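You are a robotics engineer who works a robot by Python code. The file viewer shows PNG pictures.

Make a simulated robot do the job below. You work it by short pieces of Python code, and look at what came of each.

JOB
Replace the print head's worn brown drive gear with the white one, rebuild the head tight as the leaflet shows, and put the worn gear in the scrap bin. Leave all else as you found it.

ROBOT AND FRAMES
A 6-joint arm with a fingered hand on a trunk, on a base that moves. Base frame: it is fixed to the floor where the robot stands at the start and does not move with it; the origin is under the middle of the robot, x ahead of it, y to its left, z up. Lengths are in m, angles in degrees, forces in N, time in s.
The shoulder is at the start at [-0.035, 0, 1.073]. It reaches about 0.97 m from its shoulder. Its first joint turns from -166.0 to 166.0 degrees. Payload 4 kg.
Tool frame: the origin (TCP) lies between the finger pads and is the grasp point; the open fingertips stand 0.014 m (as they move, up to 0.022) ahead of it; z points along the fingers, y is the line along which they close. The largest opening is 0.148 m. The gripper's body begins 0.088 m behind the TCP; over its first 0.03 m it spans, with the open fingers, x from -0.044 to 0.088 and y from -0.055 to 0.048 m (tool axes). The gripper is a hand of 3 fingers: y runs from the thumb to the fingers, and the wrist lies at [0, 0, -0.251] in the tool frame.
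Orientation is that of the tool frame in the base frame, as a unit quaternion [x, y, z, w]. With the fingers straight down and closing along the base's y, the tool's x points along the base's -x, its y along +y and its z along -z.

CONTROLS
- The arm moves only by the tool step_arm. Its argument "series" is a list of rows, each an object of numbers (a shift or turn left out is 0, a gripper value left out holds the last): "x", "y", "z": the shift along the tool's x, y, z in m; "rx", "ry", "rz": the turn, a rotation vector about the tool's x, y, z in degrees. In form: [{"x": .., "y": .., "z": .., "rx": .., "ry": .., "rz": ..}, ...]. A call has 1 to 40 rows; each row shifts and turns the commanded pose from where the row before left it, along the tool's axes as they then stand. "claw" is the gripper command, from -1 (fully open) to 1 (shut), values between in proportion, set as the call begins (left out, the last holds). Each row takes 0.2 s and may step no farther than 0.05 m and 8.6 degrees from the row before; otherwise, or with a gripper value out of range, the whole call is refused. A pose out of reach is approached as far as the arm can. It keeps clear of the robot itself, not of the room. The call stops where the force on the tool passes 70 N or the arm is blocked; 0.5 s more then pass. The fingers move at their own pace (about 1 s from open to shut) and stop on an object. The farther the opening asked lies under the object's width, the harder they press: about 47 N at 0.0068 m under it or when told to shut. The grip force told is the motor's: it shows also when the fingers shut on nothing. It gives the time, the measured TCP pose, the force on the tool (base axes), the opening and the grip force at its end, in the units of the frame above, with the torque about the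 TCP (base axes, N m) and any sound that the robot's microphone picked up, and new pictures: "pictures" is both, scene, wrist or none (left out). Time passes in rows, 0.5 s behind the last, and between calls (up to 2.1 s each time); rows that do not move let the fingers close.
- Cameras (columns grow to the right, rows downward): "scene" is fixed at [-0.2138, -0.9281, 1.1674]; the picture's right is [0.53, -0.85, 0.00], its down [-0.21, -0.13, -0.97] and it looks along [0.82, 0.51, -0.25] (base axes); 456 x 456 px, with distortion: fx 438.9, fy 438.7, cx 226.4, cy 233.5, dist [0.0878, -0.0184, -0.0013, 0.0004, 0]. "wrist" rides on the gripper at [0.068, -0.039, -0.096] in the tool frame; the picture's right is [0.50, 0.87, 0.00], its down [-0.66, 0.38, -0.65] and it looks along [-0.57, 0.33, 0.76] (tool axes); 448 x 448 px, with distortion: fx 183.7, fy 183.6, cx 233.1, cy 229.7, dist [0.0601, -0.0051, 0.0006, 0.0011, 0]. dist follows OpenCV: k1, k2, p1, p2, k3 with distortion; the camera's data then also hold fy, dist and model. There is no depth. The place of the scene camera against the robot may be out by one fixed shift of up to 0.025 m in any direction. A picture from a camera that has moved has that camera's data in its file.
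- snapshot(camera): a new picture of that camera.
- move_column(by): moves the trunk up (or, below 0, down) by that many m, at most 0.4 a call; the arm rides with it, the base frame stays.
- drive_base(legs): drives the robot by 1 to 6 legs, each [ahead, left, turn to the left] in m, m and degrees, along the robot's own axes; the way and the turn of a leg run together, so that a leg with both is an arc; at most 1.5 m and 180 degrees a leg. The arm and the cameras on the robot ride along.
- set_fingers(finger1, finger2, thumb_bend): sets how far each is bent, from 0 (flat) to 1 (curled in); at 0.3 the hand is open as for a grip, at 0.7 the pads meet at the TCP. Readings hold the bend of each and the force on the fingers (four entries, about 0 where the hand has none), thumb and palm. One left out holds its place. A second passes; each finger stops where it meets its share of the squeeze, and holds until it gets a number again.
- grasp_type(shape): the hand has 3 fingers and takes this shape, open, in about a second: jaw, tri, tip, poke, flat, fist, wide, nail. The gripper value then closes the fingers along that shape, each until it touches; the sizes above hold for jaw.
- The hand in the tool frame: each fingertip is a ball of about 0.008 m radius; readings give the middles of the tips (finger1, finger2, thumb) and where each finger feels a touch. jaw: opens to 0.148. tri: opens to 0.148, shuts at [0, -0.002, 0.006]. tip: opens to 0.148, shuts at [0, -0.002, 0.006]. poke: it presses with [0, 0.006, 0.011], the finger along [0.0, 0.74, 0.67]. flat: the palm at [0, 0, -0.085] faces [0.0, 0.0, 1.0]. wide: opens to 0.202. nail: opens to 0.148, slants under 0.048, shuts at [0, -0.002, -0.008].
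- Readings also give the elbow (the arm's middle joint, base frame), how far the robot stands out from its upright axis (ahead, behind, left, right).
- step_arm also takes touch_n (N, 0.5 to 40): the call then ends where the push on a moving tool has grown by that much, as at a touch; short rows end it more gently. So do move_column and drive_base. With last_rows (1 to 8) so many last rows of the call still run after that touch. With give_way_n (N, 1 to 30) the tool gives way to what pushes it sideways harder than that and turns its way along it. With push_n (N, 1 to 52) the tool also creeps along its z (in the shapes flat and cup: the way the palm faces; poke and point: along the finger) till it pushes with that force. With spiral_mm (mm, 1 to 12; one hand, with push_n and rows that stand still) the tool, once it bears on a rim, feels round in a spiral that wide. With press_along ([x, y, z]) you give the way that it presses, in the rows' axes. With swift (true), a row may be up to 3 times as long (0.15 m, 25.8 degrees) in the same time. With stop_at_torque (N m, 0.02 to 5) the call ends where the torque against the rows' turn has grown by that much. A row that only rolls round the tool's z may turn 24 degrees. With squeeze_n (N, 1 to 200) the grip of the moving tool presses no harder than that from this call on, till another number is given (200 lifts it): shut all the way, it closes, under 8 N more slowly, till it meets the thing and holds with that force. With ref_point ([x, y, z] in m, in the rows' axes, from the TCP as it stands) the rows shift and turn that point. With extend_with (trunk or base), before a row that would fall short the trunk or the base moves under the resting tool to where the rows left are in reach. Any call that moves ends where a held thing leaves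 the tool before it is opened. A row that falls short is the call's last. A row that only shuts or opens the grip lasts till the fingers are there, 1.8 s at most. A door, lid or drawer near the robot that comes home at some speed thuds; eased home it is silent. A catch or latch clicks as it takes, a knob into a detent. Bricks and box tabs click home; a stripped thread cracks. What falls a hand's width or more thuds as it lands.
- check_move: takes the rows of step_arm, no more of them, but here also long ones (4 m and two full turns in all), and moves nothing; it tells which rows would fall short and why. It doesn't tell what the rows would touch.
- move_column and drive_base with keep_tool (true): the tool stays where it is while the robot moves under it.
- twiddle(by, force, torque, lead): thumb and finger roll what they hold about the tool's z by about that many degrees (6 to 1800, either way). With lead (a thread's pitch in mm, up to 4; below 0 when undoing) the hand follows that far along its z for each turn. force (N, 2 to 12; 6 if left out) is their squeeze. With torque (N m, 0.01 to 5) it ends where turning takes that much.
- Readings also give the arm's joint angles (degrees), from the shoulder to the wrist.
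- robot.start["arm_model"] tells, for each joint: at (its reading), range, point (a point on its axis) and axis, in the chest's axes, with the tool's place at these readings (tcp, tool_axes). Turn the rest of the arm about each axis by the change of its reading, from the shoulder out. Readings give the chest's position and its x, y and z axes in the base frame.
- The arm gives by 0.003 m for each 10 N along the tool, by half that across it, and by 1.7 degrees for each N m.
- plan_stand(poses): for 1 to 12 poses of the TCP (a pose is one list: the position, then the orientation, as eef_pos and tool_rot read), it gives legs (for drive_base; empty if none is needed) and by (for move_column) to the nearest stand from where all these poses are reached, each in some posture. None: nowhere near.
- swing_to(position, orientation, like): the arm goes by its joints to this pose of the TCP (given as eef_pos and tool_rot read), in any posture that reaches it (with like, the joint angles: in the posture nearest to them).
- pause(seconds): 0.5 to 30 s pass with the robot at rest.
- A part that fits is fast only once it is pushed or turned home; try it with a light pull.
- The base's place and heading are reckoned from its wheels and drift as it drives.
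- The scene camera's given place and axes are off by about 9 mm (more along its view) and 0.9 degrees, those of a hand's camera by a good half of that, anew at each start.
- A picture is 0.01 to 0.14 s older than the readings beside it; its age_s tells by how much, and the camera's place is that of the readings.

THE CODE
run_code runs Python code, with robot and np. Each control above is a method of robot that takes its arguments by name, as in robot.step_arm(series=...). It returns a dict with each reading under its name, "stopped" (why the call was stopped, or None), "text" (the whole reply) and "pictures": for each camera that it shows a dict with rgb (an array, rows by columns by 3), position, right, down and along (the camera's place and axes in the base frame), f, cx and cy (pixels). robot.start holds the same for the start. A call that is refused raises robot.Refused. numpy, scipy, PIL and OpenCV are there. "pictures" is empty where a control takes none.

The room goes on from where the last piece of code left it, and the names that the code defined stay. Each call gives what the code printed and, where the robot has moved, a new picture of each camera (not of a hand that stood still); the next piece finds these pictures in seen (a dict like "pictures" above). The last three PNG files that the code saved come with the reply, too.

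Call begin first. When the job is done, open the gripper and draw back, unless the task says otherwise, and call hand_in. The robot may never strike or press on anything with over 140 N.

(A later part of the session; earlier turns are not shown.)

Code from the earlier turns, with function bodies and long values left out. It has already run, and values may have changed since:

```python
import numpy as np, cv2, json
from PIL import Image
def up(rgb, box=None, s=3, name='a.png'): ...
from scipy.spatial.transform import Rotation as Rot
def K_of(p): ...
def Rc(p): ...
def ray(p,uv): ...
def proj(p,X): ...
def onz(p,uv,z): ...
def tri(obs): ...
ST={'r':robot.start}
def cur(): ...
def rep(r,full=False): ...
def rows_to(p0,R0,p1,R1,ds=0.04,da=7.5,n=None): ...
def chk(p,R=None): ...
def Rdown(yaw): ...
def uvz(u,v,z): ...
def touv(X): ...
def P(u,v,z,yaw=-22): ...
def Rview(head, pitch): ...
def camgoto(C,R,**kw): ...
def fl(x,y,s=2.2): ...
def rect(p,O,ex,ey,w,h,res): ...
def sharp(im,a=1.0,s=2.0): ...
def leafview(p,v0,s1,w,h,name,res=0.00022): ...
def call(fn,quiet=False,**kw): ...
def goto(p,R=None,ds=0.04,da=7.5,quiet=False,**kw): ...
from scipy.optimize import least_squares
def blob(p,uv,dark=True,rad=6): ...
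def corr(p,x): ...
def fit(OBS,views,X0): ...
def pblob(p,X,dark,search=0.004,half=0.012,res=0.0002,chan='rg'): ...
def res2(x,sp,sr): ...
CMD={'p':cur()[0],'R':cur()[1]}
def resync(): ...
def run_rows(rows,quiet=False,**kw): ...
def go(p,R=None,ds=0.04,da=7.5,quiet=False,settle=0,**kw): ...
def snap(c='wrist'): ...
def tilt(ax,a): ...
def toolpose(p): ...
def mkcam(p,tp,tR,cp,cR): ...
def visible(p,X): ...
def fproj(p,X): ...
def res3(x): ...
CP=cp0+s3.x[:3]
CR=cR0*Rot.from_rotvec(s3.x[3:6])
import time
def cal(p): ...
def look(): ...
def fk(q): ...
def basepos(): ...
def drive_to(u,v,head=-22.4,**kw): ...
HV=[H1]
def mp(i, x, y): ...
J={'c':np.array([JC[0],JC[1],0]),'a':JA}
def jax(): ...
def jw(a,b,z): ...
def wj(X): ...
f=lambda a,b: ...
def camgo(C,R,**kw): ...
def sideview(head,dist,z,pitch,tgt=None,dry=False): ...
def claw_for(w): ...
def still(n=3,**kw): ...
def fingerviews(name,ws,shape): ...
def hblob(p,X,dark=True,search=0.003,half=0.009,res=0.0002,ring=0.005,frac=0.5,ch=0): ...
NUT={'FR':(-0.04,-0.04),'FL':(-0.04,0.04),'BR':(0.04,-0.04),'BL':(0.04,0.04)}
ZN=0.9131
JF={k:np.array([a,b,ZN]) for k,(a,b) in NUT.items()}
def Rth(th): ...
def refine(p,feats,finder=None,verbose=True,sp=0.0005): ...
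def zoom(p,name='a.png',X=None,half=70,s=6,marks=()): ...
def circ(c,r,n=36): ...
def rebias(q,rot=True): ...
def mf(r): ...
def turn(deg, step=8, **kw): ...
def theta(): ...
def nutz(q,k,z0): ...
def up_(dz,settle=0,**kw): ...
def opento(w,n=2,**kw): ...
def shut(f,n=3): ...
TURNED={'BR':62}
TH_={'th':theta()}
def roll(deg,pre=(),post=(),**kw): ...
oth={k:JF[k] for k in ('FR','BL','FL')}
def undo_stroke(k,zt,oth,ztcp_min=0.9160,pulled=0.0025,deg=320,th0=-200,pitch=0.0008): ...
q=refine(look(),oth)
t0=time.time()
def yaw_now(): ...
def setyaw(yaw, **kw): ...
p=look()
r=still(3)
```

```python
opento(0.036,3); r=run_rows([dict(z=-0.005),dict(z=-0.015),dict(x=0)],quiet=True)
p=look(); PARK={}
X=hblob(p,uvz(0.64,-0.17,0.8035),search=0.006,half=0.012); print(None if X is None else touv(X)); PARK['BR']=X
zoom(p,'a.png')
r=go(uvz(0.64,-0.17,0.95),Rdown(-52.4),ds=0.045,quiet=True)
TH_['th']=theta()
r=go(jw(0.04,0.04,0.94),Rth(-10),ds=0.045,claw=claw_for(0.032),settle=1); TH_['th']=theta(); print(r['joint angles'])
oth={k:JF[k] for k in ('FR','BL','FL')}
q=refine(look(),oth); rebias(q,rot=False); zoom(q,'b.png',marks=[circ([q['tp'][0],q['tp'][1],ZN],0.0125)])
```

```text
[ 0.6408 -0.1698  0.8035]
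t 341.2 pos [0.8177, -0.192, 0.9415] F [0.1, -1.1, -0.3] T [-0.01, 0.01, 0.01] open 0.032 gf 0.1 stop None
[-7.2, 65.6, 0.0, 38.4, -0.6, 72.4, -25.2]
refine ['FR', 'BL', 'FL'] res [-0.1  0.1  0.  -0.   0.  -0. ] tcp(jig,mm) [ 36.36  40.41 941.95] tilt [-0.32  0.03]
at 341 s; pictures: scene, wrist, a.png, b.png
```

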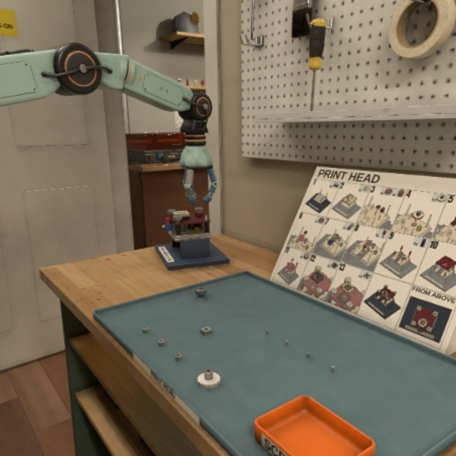

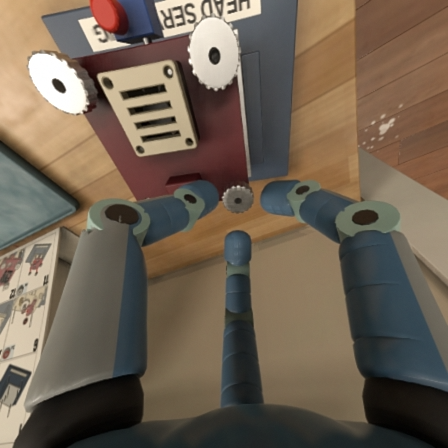

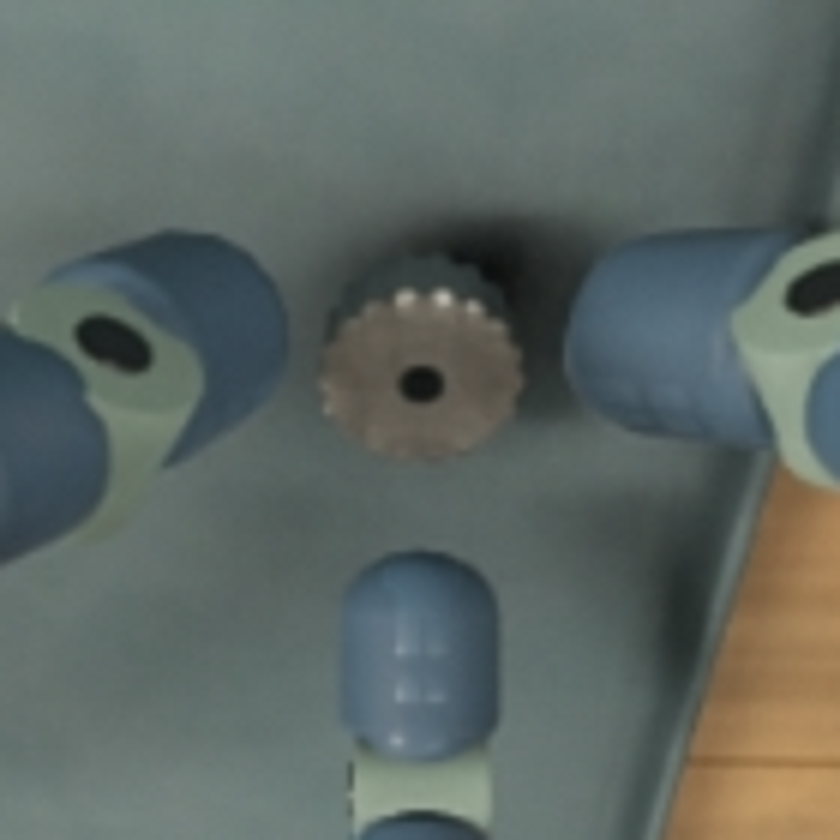

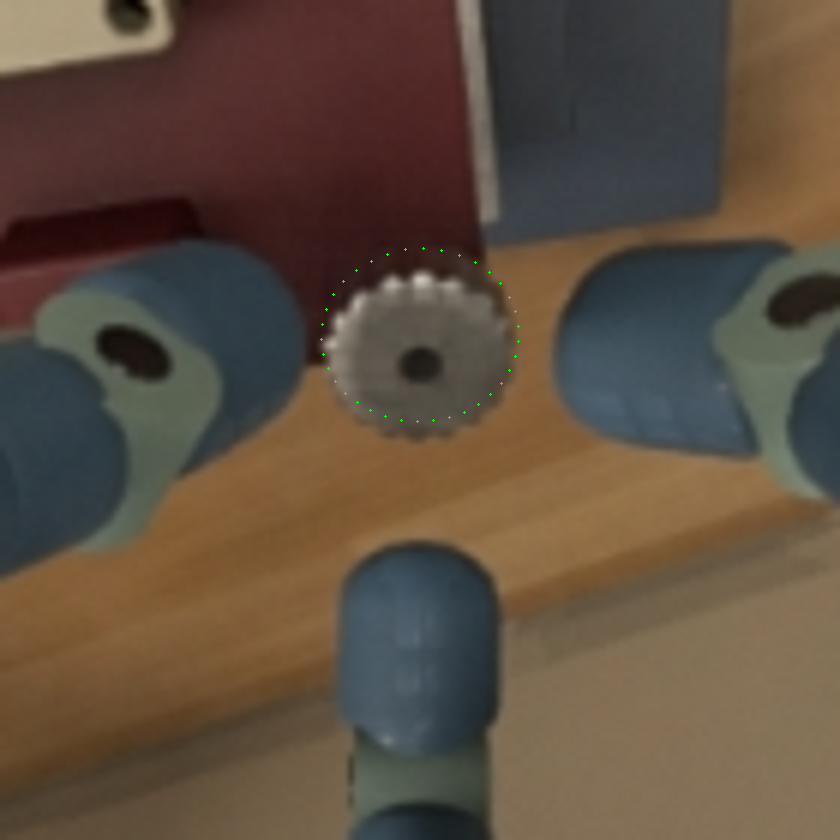

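```python
def servo(a,b,z,feats,tol=0.0005,n=3,R=None,verbose=False,**kw):
    for i in range(n):
        r=go(jw(a,b,z),R if R is not None else Rth(TH_['th']),quiet=True,settle=1,**kw)
        q=refine(look(),feats,verbose=verbose); rebias(q,rot=False)
        e=wj(q['tp'])-[a,b,z]
        if r['stopped'] or (np.hypot(*e[:2])<tol and abs(e[2])<2*tol): break
    print('servo err mm',(e*1000).round(2),'tilt',np.degrees(q['tR'].apply([0,0,1])[:2]).round(2),r['stopped'])
    return q
t0=time.time()
roll(-190-TH_['th'],quiet=True)
q=servo(0.04,0.04,0.926,oth)
q=servo(0.04,0.04,0.916,oth,touch_n=3,n=2)
r=shut(16,2); print(r['opening'],mf(r))
for i in range(3):
    r=turn(10,step=5,quiet=True,settle=1); TH_['th']+=10; print(mf(r),r['wrist_torque'])
r=roll(290,post=[dict(x=0)],squeeze_n=10); TURNED['BL']=320
oth={k:JF[k] for k in ('FR','FL')}
q=refine(look(),oth); zt=nutz(q,'BL',ZN); print(zt,time.time()-t0); zoom(q)
```

```text
servo err mm [-0.37 -0.21  0.13] tilt [-0.18  0.13] None
servo err mm [-0.08  0.5   0.58] tilt [-0.16  0.11] None
0.0203 [0.26 0.37 0.35]
[-0.23 -0.97  0.7 ] [-0.01, 0.0, -0.02]
[-2.71 -0.19  0.2 ] [-0.03, 0.01, -0.17]
[-2.25 -0.59  0.2 ] [0.0, -0.01, -0.21]
t 353.8 pos [0.8207, -0.1963, 0.9166] F [0.7, -4.8, 0.6] T [-0.02, 0.03, 0.0] open 0.019 gf 10.0 stop None
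refine ['FR', 'FL'] res [ 0.1  0.1 -0.1 -0.1] tcp(jig,mm) [ 40.75  40.2  916.54] tilt [0.02 0.13]
0.914210687220201 67.9752721786499
at 354 s; pictures: scene, wrist, a.png
```

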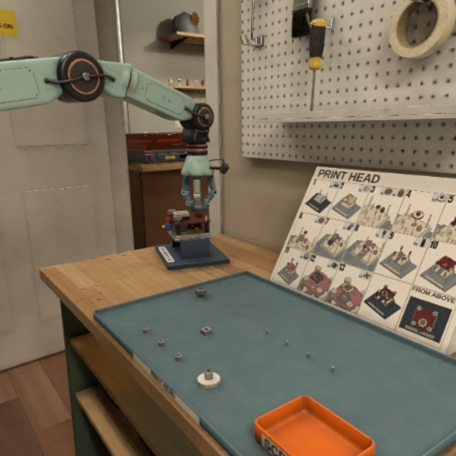

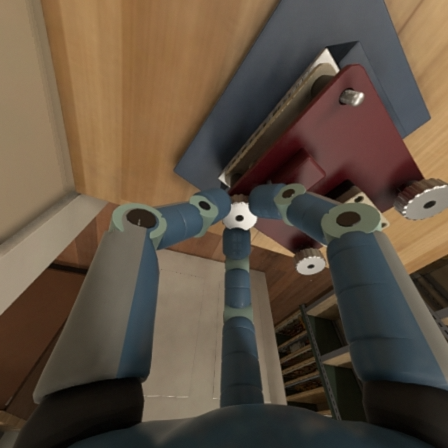

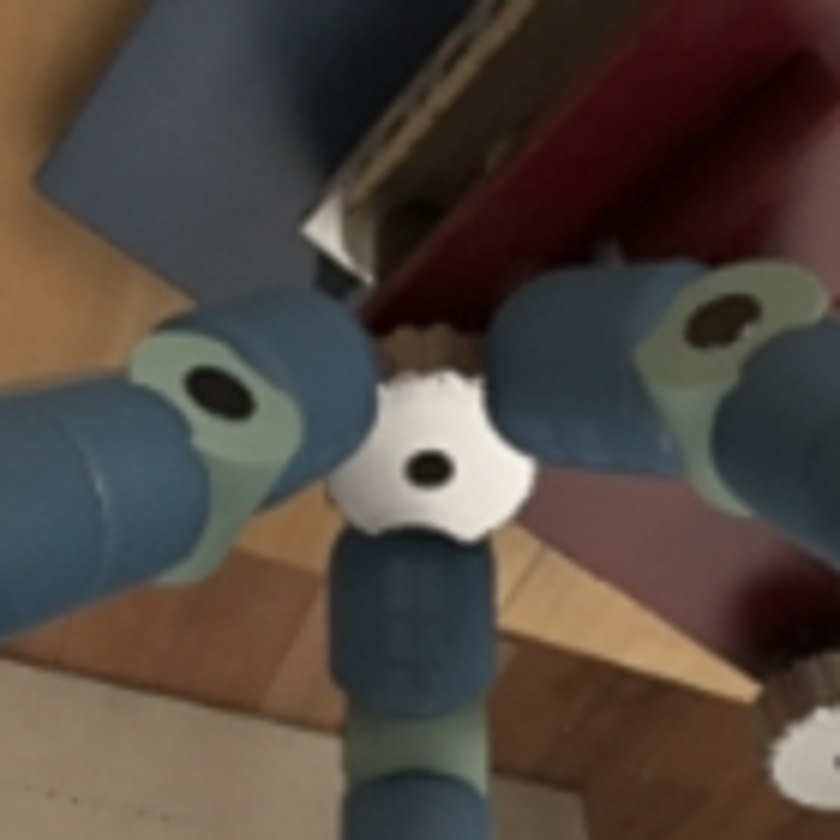

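```python
t0=time.time()
def knurl(q,k,z,show=False):
    a,b=NUT[k]; X=hblob(q,jw(a,b,z),search=0.004); A,B=jax()
    im=rect(q,X+0.016*A+0.016*B,-B,-A,0.032,0.032,0.0001)[:320,:320]
    return im
opento(0.030); r=roll(-190-TH_['th'],pre=[dict(z=-0.02)],quiet=True,post=[dict(x=0)])
q=refine(look(),oth); rebias(q,rot=False); k1=knurl(q,'BL',zt); print('z',nutz(q,'BL',zt))
r=go(jw(0.04,0.04,0.932),CMD['R'],claw=claw_for(0.009),settle=2,quiet=True); print(r['opening'],r['fingertips'])
r=run_rows([dict(z=0.001)]*12,touch_n=4); r=still(2,quiet=True); print(mf(r),r['eef_pos'],r['fingertips'],r.get('touch'),r['finger forces'])
zoom(look(),'a.png')
r=turn(9,step=4.5,quiet=True,settle=1); TH_['th']+=9; print(mf(r),r['wrist_torque'])
r=turn(-9,step=4.5,quiet=True,dz=0) if False else r
r=run_rows([dict(z=-0.012)],quiet=True); r=roll(-9,claw=claw_for(0.03),post=[dict(x=0)]*2,quiet=True)
q=refine(look(),oth); k2=knurl(q,'BL',zt)
Image.fromarray(np.hstack([k1,k2])).resize((1280,640)).save('b.png'); print(time.time()-t0)
```

```text
refine ['FR'] res [0. 0.] tcp(jig,mm) [ 38.88  38.95 934.63] tilt [-0.09  0.15]
z 0.9135145515360124
0.0146 [[0.011, 0.0065, 0.0055], [-0.0119, 0.006, 0.0058], [-0.0004, -0.013, 0.0053]]
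t 362.5 pos [0.8225, -0.1925, 0.927] F [0.1, 0.4, 0.1] T [0.0, 0.01, 0.01] open 0.0093 gf 0.1 stop stopped in row 8: the force on the tool changed by as much as was asked; the commanded pose now lies on the row's line, as far along as the tool got
  >> stopped in row 8: the force on the tool changed by as much as was asked; the commanded pose now lies on the row's line, as far along as the tool got
[-0.51 -0.06 -0.25] [0.8226, -0.1925, 0.9271] [[0.011, 0.0065, 0.0055], [-0.0109, 0.0068, 0.0057], [-0.0008, -0.0126, 0.0061]] None [0.0, 0.2, 0.0, 0.1, 0.0, 0.1]
[ 0.08  0.06 -0.5 ] [-0.01, -0.02, 0.01]
refine [] res [] tcp(jig,mm) [ 40.87  42.13 939.75] tilt [-0.08  0.15]
Traceback (most recent call last):
  File "code50", line 15, in <module>
    q=refine(look(),oth); k2=knurl(q,'BL',zt)
                             ~~~~~^^^^^^^^^^^
  File "code50", line 5, in knurl
    im=rect(q,X+0.016*A+0.016*B,-B,-A,0.032,0.032,0.0001)[:320,:320]
              ~^~~~~~~~
TypeError: unsupported operand type(s) for +: 'NoneType' and 'float'
at 365 s; pictures: scene, wrist, a.png
```

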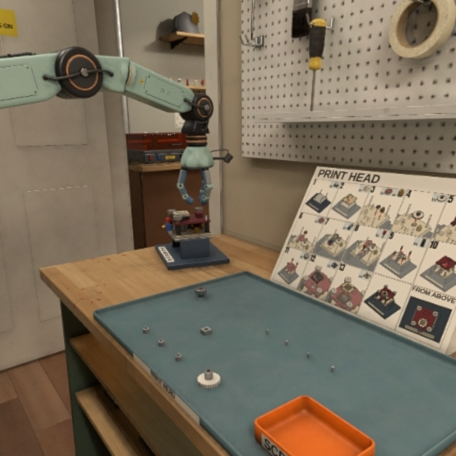

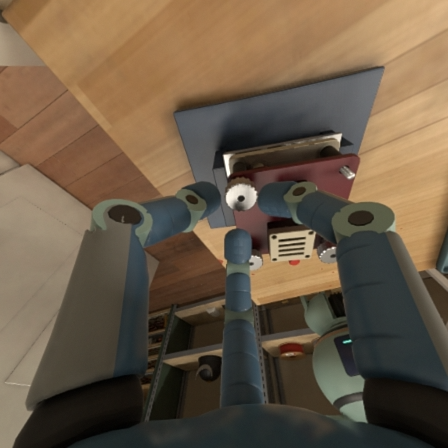

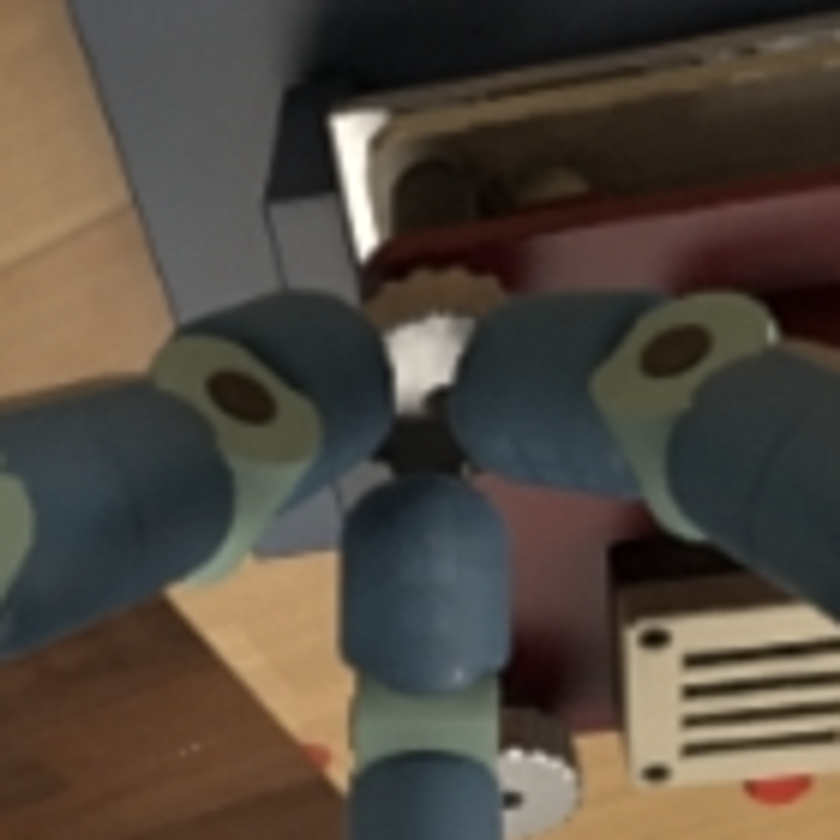

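```python
def cfind(p,X,r,pol=1,search=0.003,res=0.0001,mode='gray',angs=None,ret=False,minscore=2.5):
    """circle of radius r in the horizontal plane through X. pol=+1 dark inside, -1 bright inside, 0 either"""
    A,B=jax(); half=r+search+0.0015; n=int(round(2*half/res)); O=X+half*A+half*B
    im=rect(p,O,-B,-A,2*half+res,2*half+res,res)[:n+1,:n+1].astype(np.float32)
    if (im.sum(2)==0).mean()>0.2: return (None,0) if ret else None
    g={'gray':lambda: im.mean(2),'red':lambda: im[...,0]-0.5*(im[...,1]+im[...,2]),'r':lambda: im[...,0]}[mode]()
    g=cv2.GaussianBlur(g,(0,0),2); gy,gx=np.gradient(g); gx*=0.001/res; gy*=0.001/res
    m=np.hypot(gx,gy)+1e-6; k=np.sqrt(m)/m; gx*=k; gy*=k
    w=int(search/res); c=n/2; S=np.zeros((2*w+1,2*w+1),np.float32)
    ts=np.radians(np.arange(0,360,7.5) if angs is None else np.array(angs))
    for t in ts:
        dx,dy=-np.sin(t),-np.cos(t)
        cen=(float(c+dx*r/res),float(c+dy*r/res))
        d=cv2.getRectSubPix(gx,(2*w+1,2*w+1),cen)*dx+cv2.getRectSubPix(gy,(2*w+1,2*w+1),cen)*dy
        S+=np.abs(d) if pol==0 else pol*d
    S/=len(ts); S=cv2.GaussianBlur(S,(0,0),1); iy,ix=np.unravel_index(np.argmax(S),S.shape); sc=float(S[iy,ix])
    Y=X-B*(ix-w)*res-A*(iy-w)*res
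    if sc<minscore or min(ix,iy)==0 or max(ix,iy)==2*w: Y=None
    return (Y,sc) if ret else Y
FEAT={k:(np.array([a,b,ZN]),0.0024,1) for k,(a,b) in NUT.items()}
for k,(a,b) in {'gFR':(-0.038,-0.016),'gFL':(-0.038,0.016),'gBR':(-0.006,-0.016),'gBL':(-0.006,0.016)}.items(): FEAT[k]=(np.array([a-0.0002,b,0.912]),0.002,1)
def refine(p,keys,verbose=True,sp=0.0005,search=0.004):
    obs=[]
    for k in keys:
        x,rad,pol=FEAT[k][:3]; X=jw(*x); Y,sc=cfind(p,X,rad,pol,search=search,ret=True,minscore=4.0,mode=FEAT[k][3] if len(FEAT[k])>3 else 'gray')
        if Y is not None: obs.append((k,X,proj(p,Y)[0],sc))
    def mk(x): return mkcam(p,p['tp']+x[:3],Rot.from_rotvec(x[3:])*p['tR'],CP,CR)
    while True:
        def res(x):
            q=mk(x); return np.concatenate([(fproj(q,X)-b)/0.25 for k,X,b,_ in obs]+[x[:2]/0.0012,x[2:3]/sp,x[3:]/np.radians(0.08)])
        s=least_squares(res,np.zeros(6),loss='soft_l1',x_scale=0.001); q=mk(s.x)
        e=np.linalg.norm(s.fun[:2*len(obs)].reshape(-1,2),axis=1)*0.25
        if len(obs) and e.max()>1.0: obs.pop(int(np.argmax(e)))
        else: break
    q['nf']=len(obs)
    if verbose: print('refine',[(k,round(sc,1),round(float(ee),1)) for (k,_,_,sc),ee in zip(obs,e)],'tcp(jig,mm)',(wj(q['tp'])*1000).round(2),'shift',(s.x[:3]*1000).round(1),'tilt',np.degrees(q['tR'].apply([0,0,1])[:2]).round(2))
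    return q
def nutz(q,k,z0):
    a,b=NUT[k]; X=cfind(q,jw(a,b,z0),0.0024,1,search=0.004)
    if X is None: return None
    o=q['position']; d=X-o; c=jw(a,b,0); t=((c-o)[:2]@d[:2])/(d[:2]@d[:2]); return float(o[2]+t*d[2])
G4=['gFR','gFL','gBR','gBL']
for p in HV[1:3]: refine(p,list(FEAT))
oth=['FR','FL']+G4
q=refine(look(),oth); print(nutz(q,'BL',zt))
```

```text
refine [('FR', 8.9, 0.2), ('FL', 9.0, 0.1), ('BR', 5.9, 0.2), ('BL', 5.8, 0.1), ('gFR', 7.9, 0.2), ('gFL', 7.5, 0.2), ('gBR', 8.1, 0.2), ('gBL', 8.5, 0.1)] tcp(jig,mm) [ -0.89   3.44 945.8 ] shift [ 0.3 -0.8  0.1] tilt [ 0.28 -0.04]
refine [('FR', 10.9, 0.1), ('FL', 11.4, 0.1), ('BR', 8.7, 0.1), ('BL', 8.9, 0.0), ('gFR', 9.4, 0.0), ('gFL', 7.5, 0.2), ('gBR', 8.7, 0.1), ('gBL', 9.0, 0.2)] tcp(jig,mm) [ -0.42   4.2  946.44] shift [-0.3  0.6  0. ] tilt [ 0.18 -0.06]
refine [('FR', 5.7, 0.5), ('FL', 6.3, 0.1), ('gFR', 8.0, 0.1), ('gFL', 7.8, 0.2), ('gBR', 7.9, 0.0), ('gBL', 8.4, 0.3)] tcp(jig,mm) [ 41.06  42.41 940.19] shift [0.3 0.1 0.4] tilt [-0.09  0.15]
0.9130871077896523
at 365 s; pictures: none, as the robot has not moved
```

```python
def knurl(q,k,z):
    a,b=NUT[k]; X=jw(a,b,z); A,B=jax()
    return rect(q,X+0.016*A+0.016*B,-B,-A,0.032,0.032,0.0001)[:320,:320]
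t0=time.time()
rebias(q,rot=False); q=servo(0.04,0.04,0.934,oth); k1=knurl(q,'BL',0.9135)
opento(0.009,3)
r=go(jw(0.04,0.04,0.9265),CMD['R'],settle=2,quiet=True); print(mf(r),r['eef_pos'])
for i in range(4):
    r=up_(-0.001,settle=2,quiet=True); print(mf(r),r['eef_pos'],r['opening'],r['fingertips'],r['finger forces'])
    if mf(r)[2]>3.5: break
r=turn(27,step=4.5,quiet=True,settle=1); TH_['th']+=27; print(mf(r),r['wrist_torque'])
r=go(jw(0.04,0.04,0.934),CMD['R'],quiet=True); r=roll(-27,claw=claw_for(0.03),post=[dict(x=0)]*2,quiet=True)
q=refine(look(),oth); k2=knurl(q,'BL',0.9135)
Image.fromarray(np.hstack([k1,k2])).resize((1280,640)).save('b.png'); print(time.time()-t0)
```

```text
servo err mm [ 0.27 -0.34  0.12] tilt [ 0.11 -0.19] None
[-0.81 -0.28  3.47] [0.8202, -0.1937, 0.9272]
[-0.11 -0.43  6.6 ] [0.82, -0.1939, 0.9271] 0.0089 [[0.0102, 0.0057, 0.0061], [-0.0109, 0.0054, 0.006], [0.0002, -0.0134, 0.0063]] [4.1, 2.7, 0.0, 0.0, 0.1, 0.1]
[-0.42  0.04  5.2 ] [-0.03, 0.03, 0.0]
refine [('FL', 6.7, 0.2), ('gFR', 8.0, 0.1), ('gFL', 7.9, 0.1), ('gBR', 8.5, 0.1), ('gBL', 8.7, 0.1)] tcp(jig,mm) [ 39.78  41.6  934.5 ] shift [0.4 0.6 0.2] tilt [ 0.1  -0.18]
44.09717869758606
at 373 s; pictures: scene, wrist, b.png
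```

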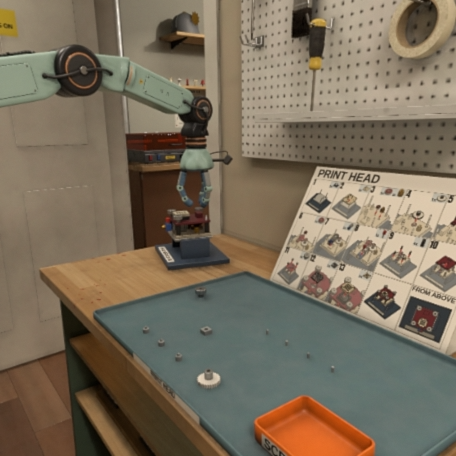

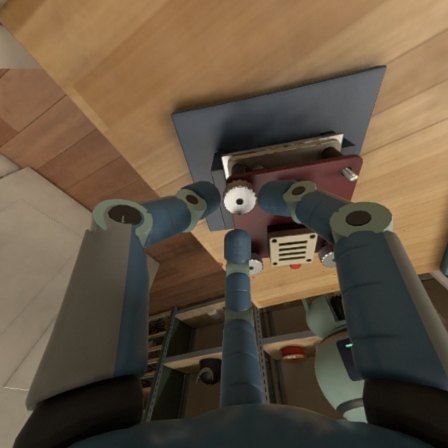

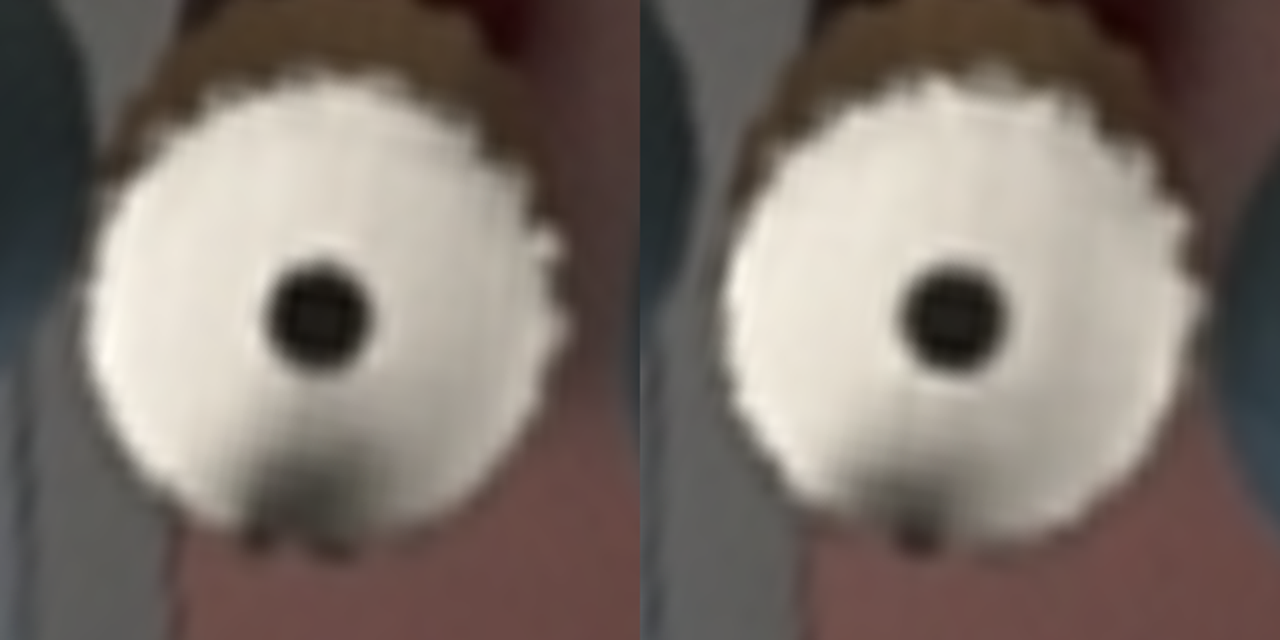

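```python
t0=time.time()
zb=nutz(q,'BL',0.9137); print('before',zb); TURNED['BL']+=27
def top_stroke(k,zt,deg,th0,press=0.0016):
    a,b=NUT[k]
    r=go(jw(a,b,zt+0.014-press),CMD['R'],settle=2,quiet=True); f0=mf(r)
    if f0[2]<2.0: r=up_(-(4.0-max(f0[2],0))*0.0003,settle=2,quiet=True); f0=mf(r)
    if f0[2]>8.0: r=up_((f0[2]-5)*0.0003,settle=2,quiet=True); f0=mf(r)
    r=roll(deg,post=[dict(x=0)]*2,quiet=True); f1=mf(r); TURNED[k]+=deg
    print(k,TURNED[k],'press',f0,'end',f1,r['wrist_torque'],r['finger forces'],r['stopped'])
    r=roll(th0-TH_['th'],pre=[dict(z=-0.007)],quiet=True)
rebias(q,rot=False); q=servo(0.04,0.04,0.934,oth,n=2); opento(0.009,3)
top_stroke('BL',0.9137,320,-190); top_stroke('BL',0.9143,320,-190)
r=go(jw(0.04,0.04,0.934),CMD['R'],claw=claw_for(0.03),settle=3,quiet=True)
q=refine(look(),oth); zt=nutz(q,'BL',0.9145); print('after',zt,time.time()-t0)
```

```text
before 0.9136023476594053
servo err mm [0.35 0.07 0.46] tilt [ 0.03 -0.19] None
BL 667 press [-0.6   0.41  5.87] end [-1.41  2.81  7.92] [0.0, 0.06, -0.01] [8.1, 1.5, 0.0, 0.0, 0.1, 0.0] None
BL 987 press [-1.62 -0.45  5.43] end [1.69 2.74 7.38] [0.14, -0.03, -0.02] [0.1, 7.7, 0.0, 0.0, 0.1, 0.0] None
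refine [('FR', 6.8, 0.2), ('gFR', 7.9, 0.2), ('gFL', 7.7, 0.1), ('gBR', 8.5, 0.2), ('gBL', 8.5, 0.1)] tcp(jig,mm) [ 39.16  39.01 932.16] shift [ 0.4 -0.3  0.2] tilt [-0.08 -0.34]
after 0.9146521735199038 78.92900347709656
at 391 s; pictures: scene, wrist
```

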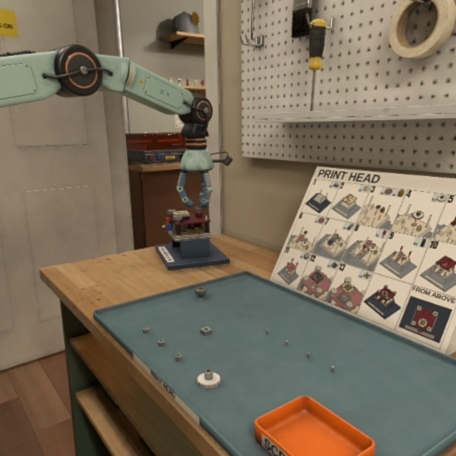

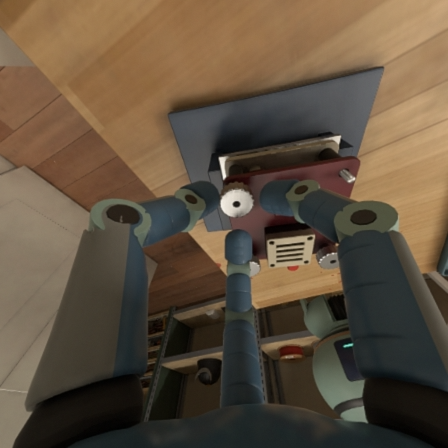

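```python
t0=time.time()
rebias(q,rot=False); q=servo(0.04,0.04,zt+0.0012,oth,n=2,touch_n=4)
shut(8,2)
for d in (200,120):
    r=roll(d,post=[dict(x=0)],quiet=True); TURNED['BL']+=d
    r=up_(0.003,settle=2,quiet=True); f=mf(r); print(TURNED['BL'],f)
    if f[2]>-1.5: break
    up_(-0.0026,quiet=True)
else:
    opento(0.030); r=roll(-190-TH_['th'],pre=[dict(z=-0.006)],post=[dict(z=0.005),dict(x=0)],quiet=True)
    q=refine(look(),oth,verbose=False); rebias(q,rot=False); go(jw(0.04,0.04,0.9168),CMD['R'],quiet=True); shut(7,2)
    for d in (80,80,80,80):
        r=roll(d,post=[dict(x=0)],quiet=True); TURNED['BL']+=d
        r=up_(0.003,settle=2,quiet=True); f=mf(r); print(TURNED['BL'],f)
        if f[2]>-1.5: break
        up_(-0.0028,quiet=True)
q=refine(look(),oth); print(nutz(q,'BL',0.918),time.time()-t0); zoom(q)
```

```text
servo err mm [ 1.06 -0.19 -0.22] tilt [-0.17 -0.33] None
1187 [-2.42  1.49 -3.14]
1307 [-2.61  0.2  -3.29]
1387 [ 0.93 -0.6  -3.55]
1467 [ 2.26 -0.15 -4.22]
1547 [-0.15 -0.12 -0.2 ]
refine [('FL', 11.1, 0.2), ('gBR', 9.7, 0.2), ('gBL', 10.3, 0.2)] tcp(jig,mm) [ 40.28  39.84 920.75] shift [-0.6  0.4 -0.3] tilt [ 0.29 -0.21]
0.9173205980356973 171.7912814617157
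at 415 s; pictures: scene, wrist, a.png
```

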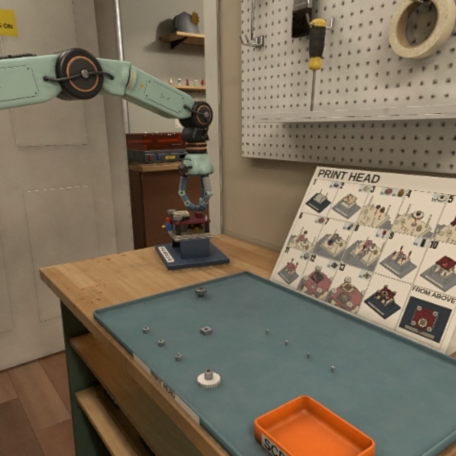

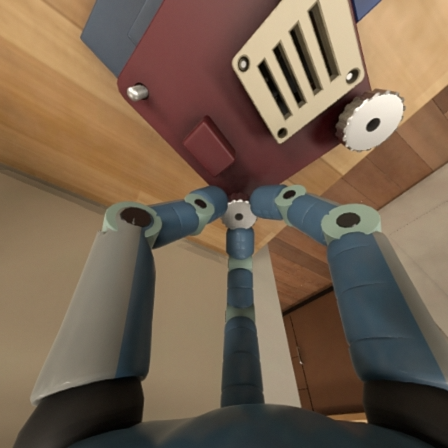

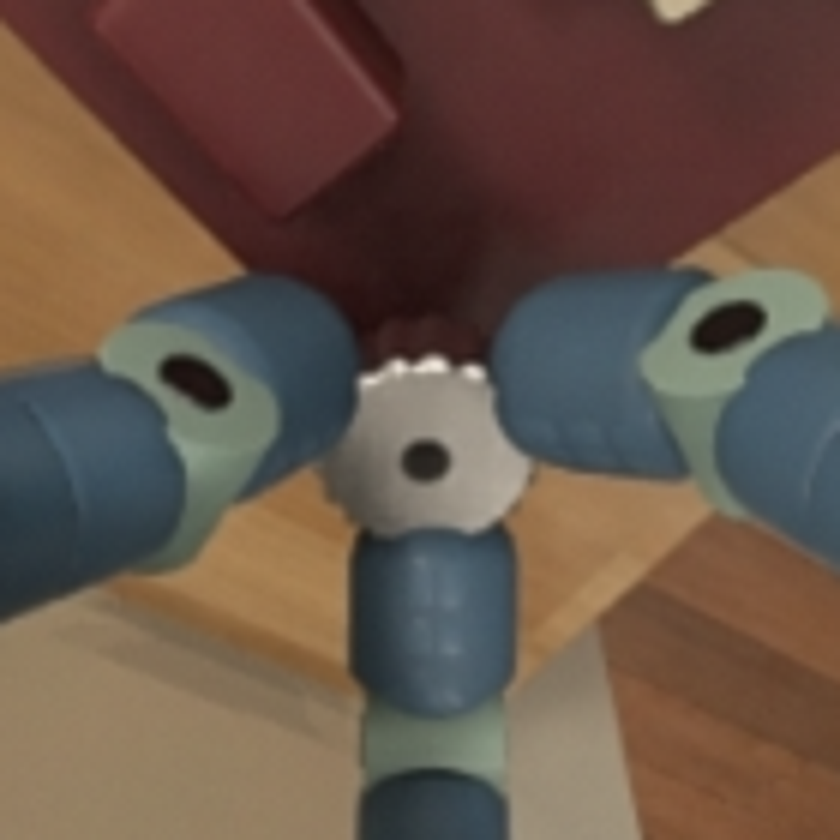

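```python
t0=time.time()
def park_nut(k,u,v):
    r=run_rows([dict(z=-0.003)]*5+[dict(x=0)],touch_n=3,quiet=True)
    if r['stopped']: print('stuck',mf(r)); return None
    r=run_rows([dict(z=-0.012)]*2,quiet=True); 
    q=look(); im=zoom(q,None,s=4); print(r['opening'],r['finger forces'])
    if r['opening']<0.015: print('no nut'); return None
    r=setyaw(-52.4,quiet=True)
    r=go(uvz(u,v,0.95),Rdown(-52.4),ds=0.045,quiet=True)
    r=go(uvz(u,v,0.812),Rdown(-52.4),ds=0.035,settle=1,quiet=True)
    r=run_rows([dict(z=0.001)]*16,touch_n=1.5,quiet=True); print('down at',r['eef_pos'],r['opening'])
    if not r['stopped']: return None
    opento(0.036,3); r=run_rows([dict(z=-0.005),dict(z=-0.015),dict(x=0)],quiet=True)
    p=look(); X=cfind(p,uvz(u,v,0.8035),0.0024,1,search=0.006); PARK[k]=X; print('parked',None if X is None else touv(X))
    Image.fromarray(np.hstack([im,zoom(p,None,s=4)])).save('a.png')
    go(uvz(u,v,0.95),Rdown(-52.4),ds=0.045,quiet=True); TH_['th']=theta()
    return X
rebias(q,rot=False); up_(-0.002,quiet=True); opento(0.029); go(jw(0.04,0.04,0.9165),CMD['R'],settle=1,quiet=True); r=shut(5,3); print(r['opening'],r['eef_pos'])
park_nut('BL',0.64,-0.235); print(time.time()-t0)
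```

```text
0.0201 [0.8215, -0.1949, 0.9156]
0.0201 [5.1, 4.3, 0.0, 0.1, 4.7, 0.1]
  >> stopped in row 12: the force on the tool changed by as much as was asked; the commanded pose now lies on the row's line, as far along as the tool got
down at [0.5019, -0.4613, 0.8034] 0.0218
parked [ 0.6399 -0.2355  0.8035]
58.900623083114624
at 431 s; pictures: scene, wrist, a.png
```

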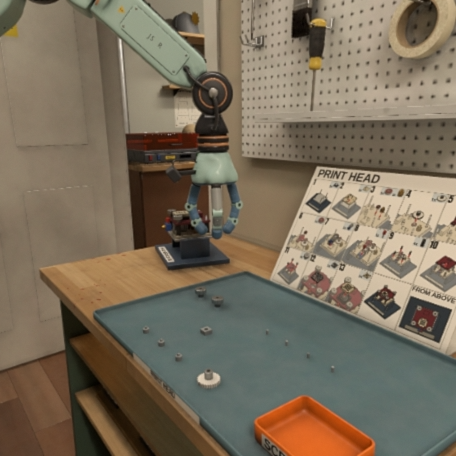

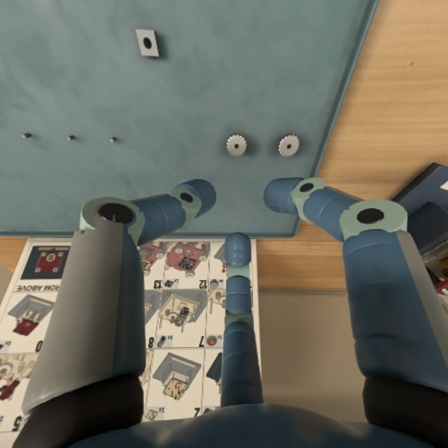

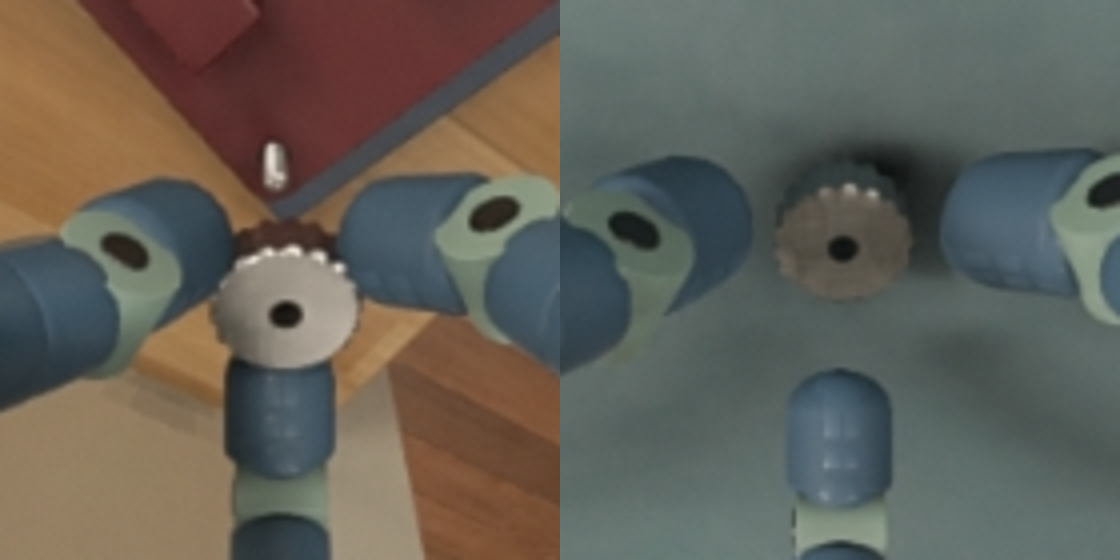

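```python
t0=time.time()
r=go(jw(-0.04,0.04,0.945),Rth(-27),ds=0.045,claw=claw_for(0.029),settle=1,quiet=True); TH_['th']=theta()
oth=['FR','FL']+G4
q=servo(-0.04,0.04,0.930,oth,verbose=True)
q=servo(-0.04,0.04,0.9168,oth,touch_n=2.5,n=2,verbose=True)
print(mf(ST['r']),ST['r']['finger forces'],time.time()-t0); zoom(q)
```

```text
refine [('FL', 7.2, 0.1), ('gFL', 6.9, 0.5), ('gBR', 8.0, 0.3)] tcp(jig,mm) [-39.09  38.05 930.44] shift [-0.7 -0.9  0.2] tilt [0.12 0.17]
refine [('FL', 6.7, 0.2), ('gFL', 7.1, 0.1), ('gBR', 7.6, 0.1)] tcp(jig,mm) [-40.13  40.3  929.65] shift [-0.6 -0.9 -0.1] tilt [0.04 0.19]
servo err mm [-0.13  0.3  -0.35] tilt [0.04 0.19] None
refine [('FR', 4.0, 0.9), ('FL', 6.3, 0.3), ('gFR', 8.3, 0.2), ('gFL', 8.4, 0.1), ('gBR', 7.8, 0.3)] tcp(jig,mm) [-40.86  40.06 917.04] shift [-0.8 -0.1 -0.1] tilt [0.11 0.26]
refine [('FR', 4.1, 0.5), ('FL', 6.1, 0.2), ('gFR', 8.0, 0.1), ('gFL', 7.8, 0.2), ('gBR', 7.4, 0.3)] tcp(jig,mm) [-39.81  40.01 916.52] shift [0.4 0.7 0. ] tilt [0.09 0.14]
servo err mm [ 0.19  0.01 -0.28] tilt [0.09 0.14] None
[-0.56  0.05 -0.1 ] [0.1, 0.0, 0.1, 0.1, 0.1, 0.0] 15.97849416732788
at 436 s; pictures: scene, wrist, a.png
```

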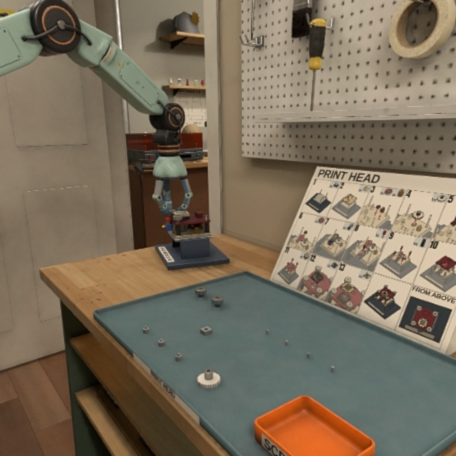

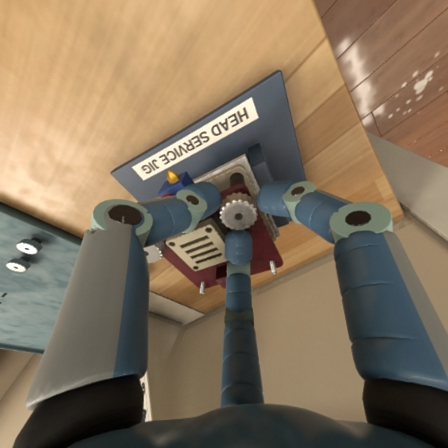

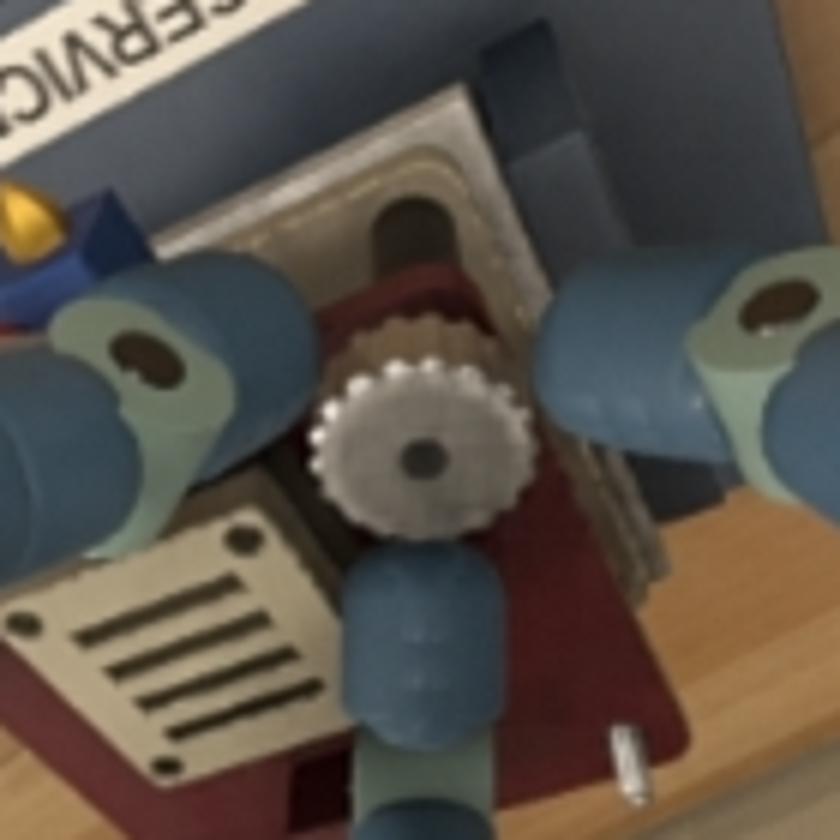

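```python
t0=time.time(); TURNED['FL']=0
def short_stroke(k,th0,deg,f=16,w=0.028):
    r=shut(f,2); o=r['opening']
    r=turn(deg,step=8,quiet=True,settle=1); TH_['th']+=deg; TURNED[k]+=deg
    T=r['wrist_torque'][2]; print(k,TURNED[k],'open',o,r['opening'],'T',T,'F',r['ft_force'],r['finger forces'],r['stopped'])
    opento(w,2); r=roll(th0-TH_['th'],quiet=True)
    return T
for i in range(6):
    T=short_stroke('FL',-27,24)
    if i>=2 and abs(T)<0.05: break
q=refine(look(),oth); zoom(q); print(time.time()-t0)
```

```text
FL 24 open 0.0189 0.0195 T -0.11 F [-1.4, 2.2, 0.0] [14.1, 14.2, 0.0, 0.1, 16.7, 0.1] None
FL 48 open 0.0213 0.0212 T -0.14 F [-3.6, 1.0, -1.1] [13.7, 14.0, 0.0, 0.1, 15.6, 0.0] None
FL 72 open 0.022 0.0226 T -0.16 F [2.6, -0.6, -0.3] [17.5, 12.2, 0.1, 0.0, 13.7, 0.0] None
FL 96 open 0.0234 0.023 T -0.05 F [1.6, -0.8, 0.1] [13.1, 8.9, 0.0, 0.1, 10.5, 0.0] None
FL 120 open 0.024 0.0234 T -0.13 F [-2.0, 3.6, 0.6] [11.3, 11.9, 0.0, 0.0, 14.8, 0.0] None
FL 144 open 0.0237 0.0239 T -0.1 F [-3.2, -2.0, -0.7] [12.8, 13.6, 0.1, 0.0, 13.1, 0.1] None
refine [('FL', 6.2, 0.2), ('gFR', 7.8, 0.4), ('gFL', 7.7, 0.1), ('gBR', 7.8, 0.1)] tcp(jig,mm) [-40.15  40.18 916.46] shift [-0.7 -0.6 -0.3] tilt [-0.18  0.18]
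222.1871120929718
at 467 s; pictures: scene, wrist, a.png
```

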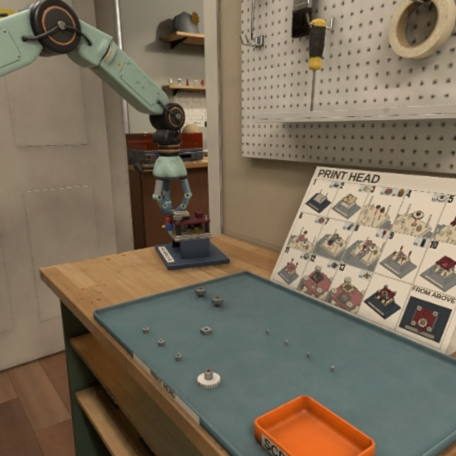

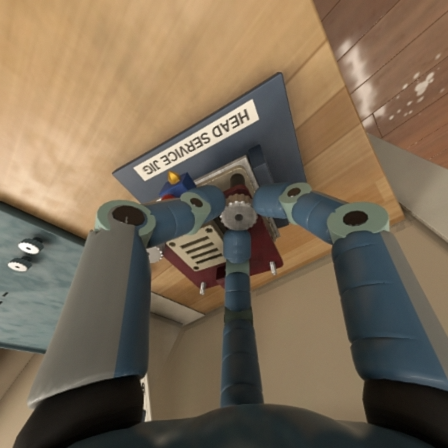

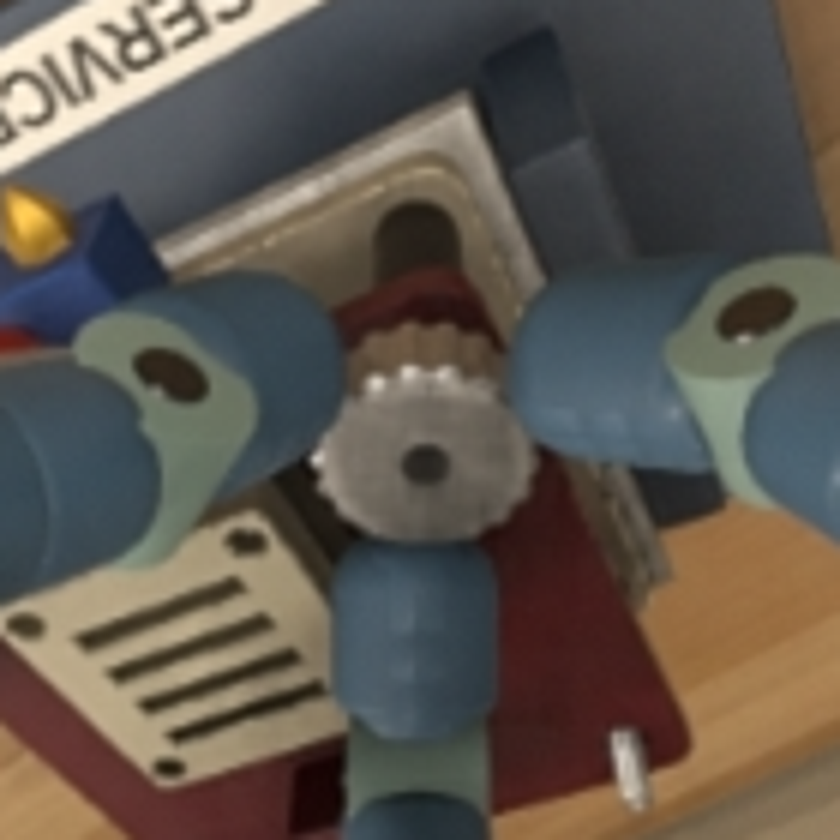

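```python
r=ST['r']; print(r['opening'],r['fingertips'],r['finger forces'],r.get('touch'),r['bend'])
r=still(3); print(r['opening'],r['fingertips'],r['finger forces'],r.get('touch'))
r=opento(0.032,3); print(r['opening'],r['fingertips'],r['finger forces'],r.get('touch'),mf(r))
```

```text
0.0279 [[0.017, 0.0094, 0.0044], [-0.0185, 0.0093, 0.005], [-0.0001, -0.0191, 0.0048]] [0.2, 0.8, 0.0, 0.0, 0.9, 0.0] [[0.0107, 0.0051, 0.0058], [-0.0117, 0.0053, 0.0046], [-0.0011, -0.012, 0.0042]] [0.64, 0.64, 0.63]
t 468.2 pos [0.76, -0.1423, 0.9172] F [-0.6, 0.3, 0.0] T [0.0, 0.01, 0.02] open 0.0273 gf 0.0 stop None
0.0273 [[0.017, 0.0094, 0.0044], [-0.0175, 0.0079, 0.0037], [-0.0001, -0.0191, 0.0048]] [0.4, 1.4, 0.0, 0.0, 1.8, 0.1] [[0.0115, 0.0042, 0.0051], [-0.0129, 0.0052, 0.0046], [-0.0011, -0.0123, 0.0058]]
0.0324 [[0.0175, 0.0106, 0.005], [-0.0201, 0.0076, 0.0037], [0.0, -0.02, 0.0041]] [0.0, 0.1, 0.1, 0.0, 0.0, 0.0] None [-0.02 -0.01 -0.27]
at 469 s; pictures: scene, wrist
```

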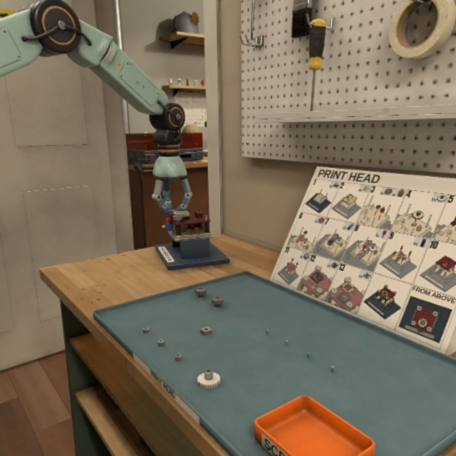

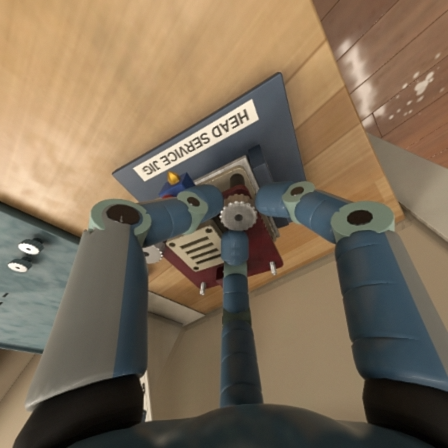

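```python
t0=time.time()
r=run_rows([dict(z=-0.014)],quiet=True)
def tipinfo(r): 
    T=np.array(r['fingertips']); return 'open %.4f rho %s ang %s z %s ff %s'%(r['opening'],(np.hypot(T[:,0],T[:,1])*1000).round(1),np.degrees(np.arctan2(T[:,1],T[:,0])).round(0),(T[:,2]*1000).round(1),[r['finger forces'][i] for i in (0,1,4)])
r=still(2,quiet=True); print(tipinfo(r))
r=opento(0.045,3); print(tipinfo(r))
r=opento(0.032,3); print(tipinfo(r)); print(time.time()-t0)
```

```text
open 0.0314 rho [25.  22.8 24.8] ang [ 29. 152. -91.] z [5.8 6.  5.6] ff [0.0, 0.0, 0.1]
open 0.0449 rho [30.6 29.9 30.9] ang [ 28. 151. -90.] z [5.7 6.1 6.3] ff [0.0, 0.0, 0.0]
open 0.0307 rho [22.5 22.6 22.8] ang [ 28. 152. -90.] z [6.3 5.8 4.9] ff [0.0, 0.0, 0.0]
8.191747188568115
at 473 s; pictures: scene, wrist
```

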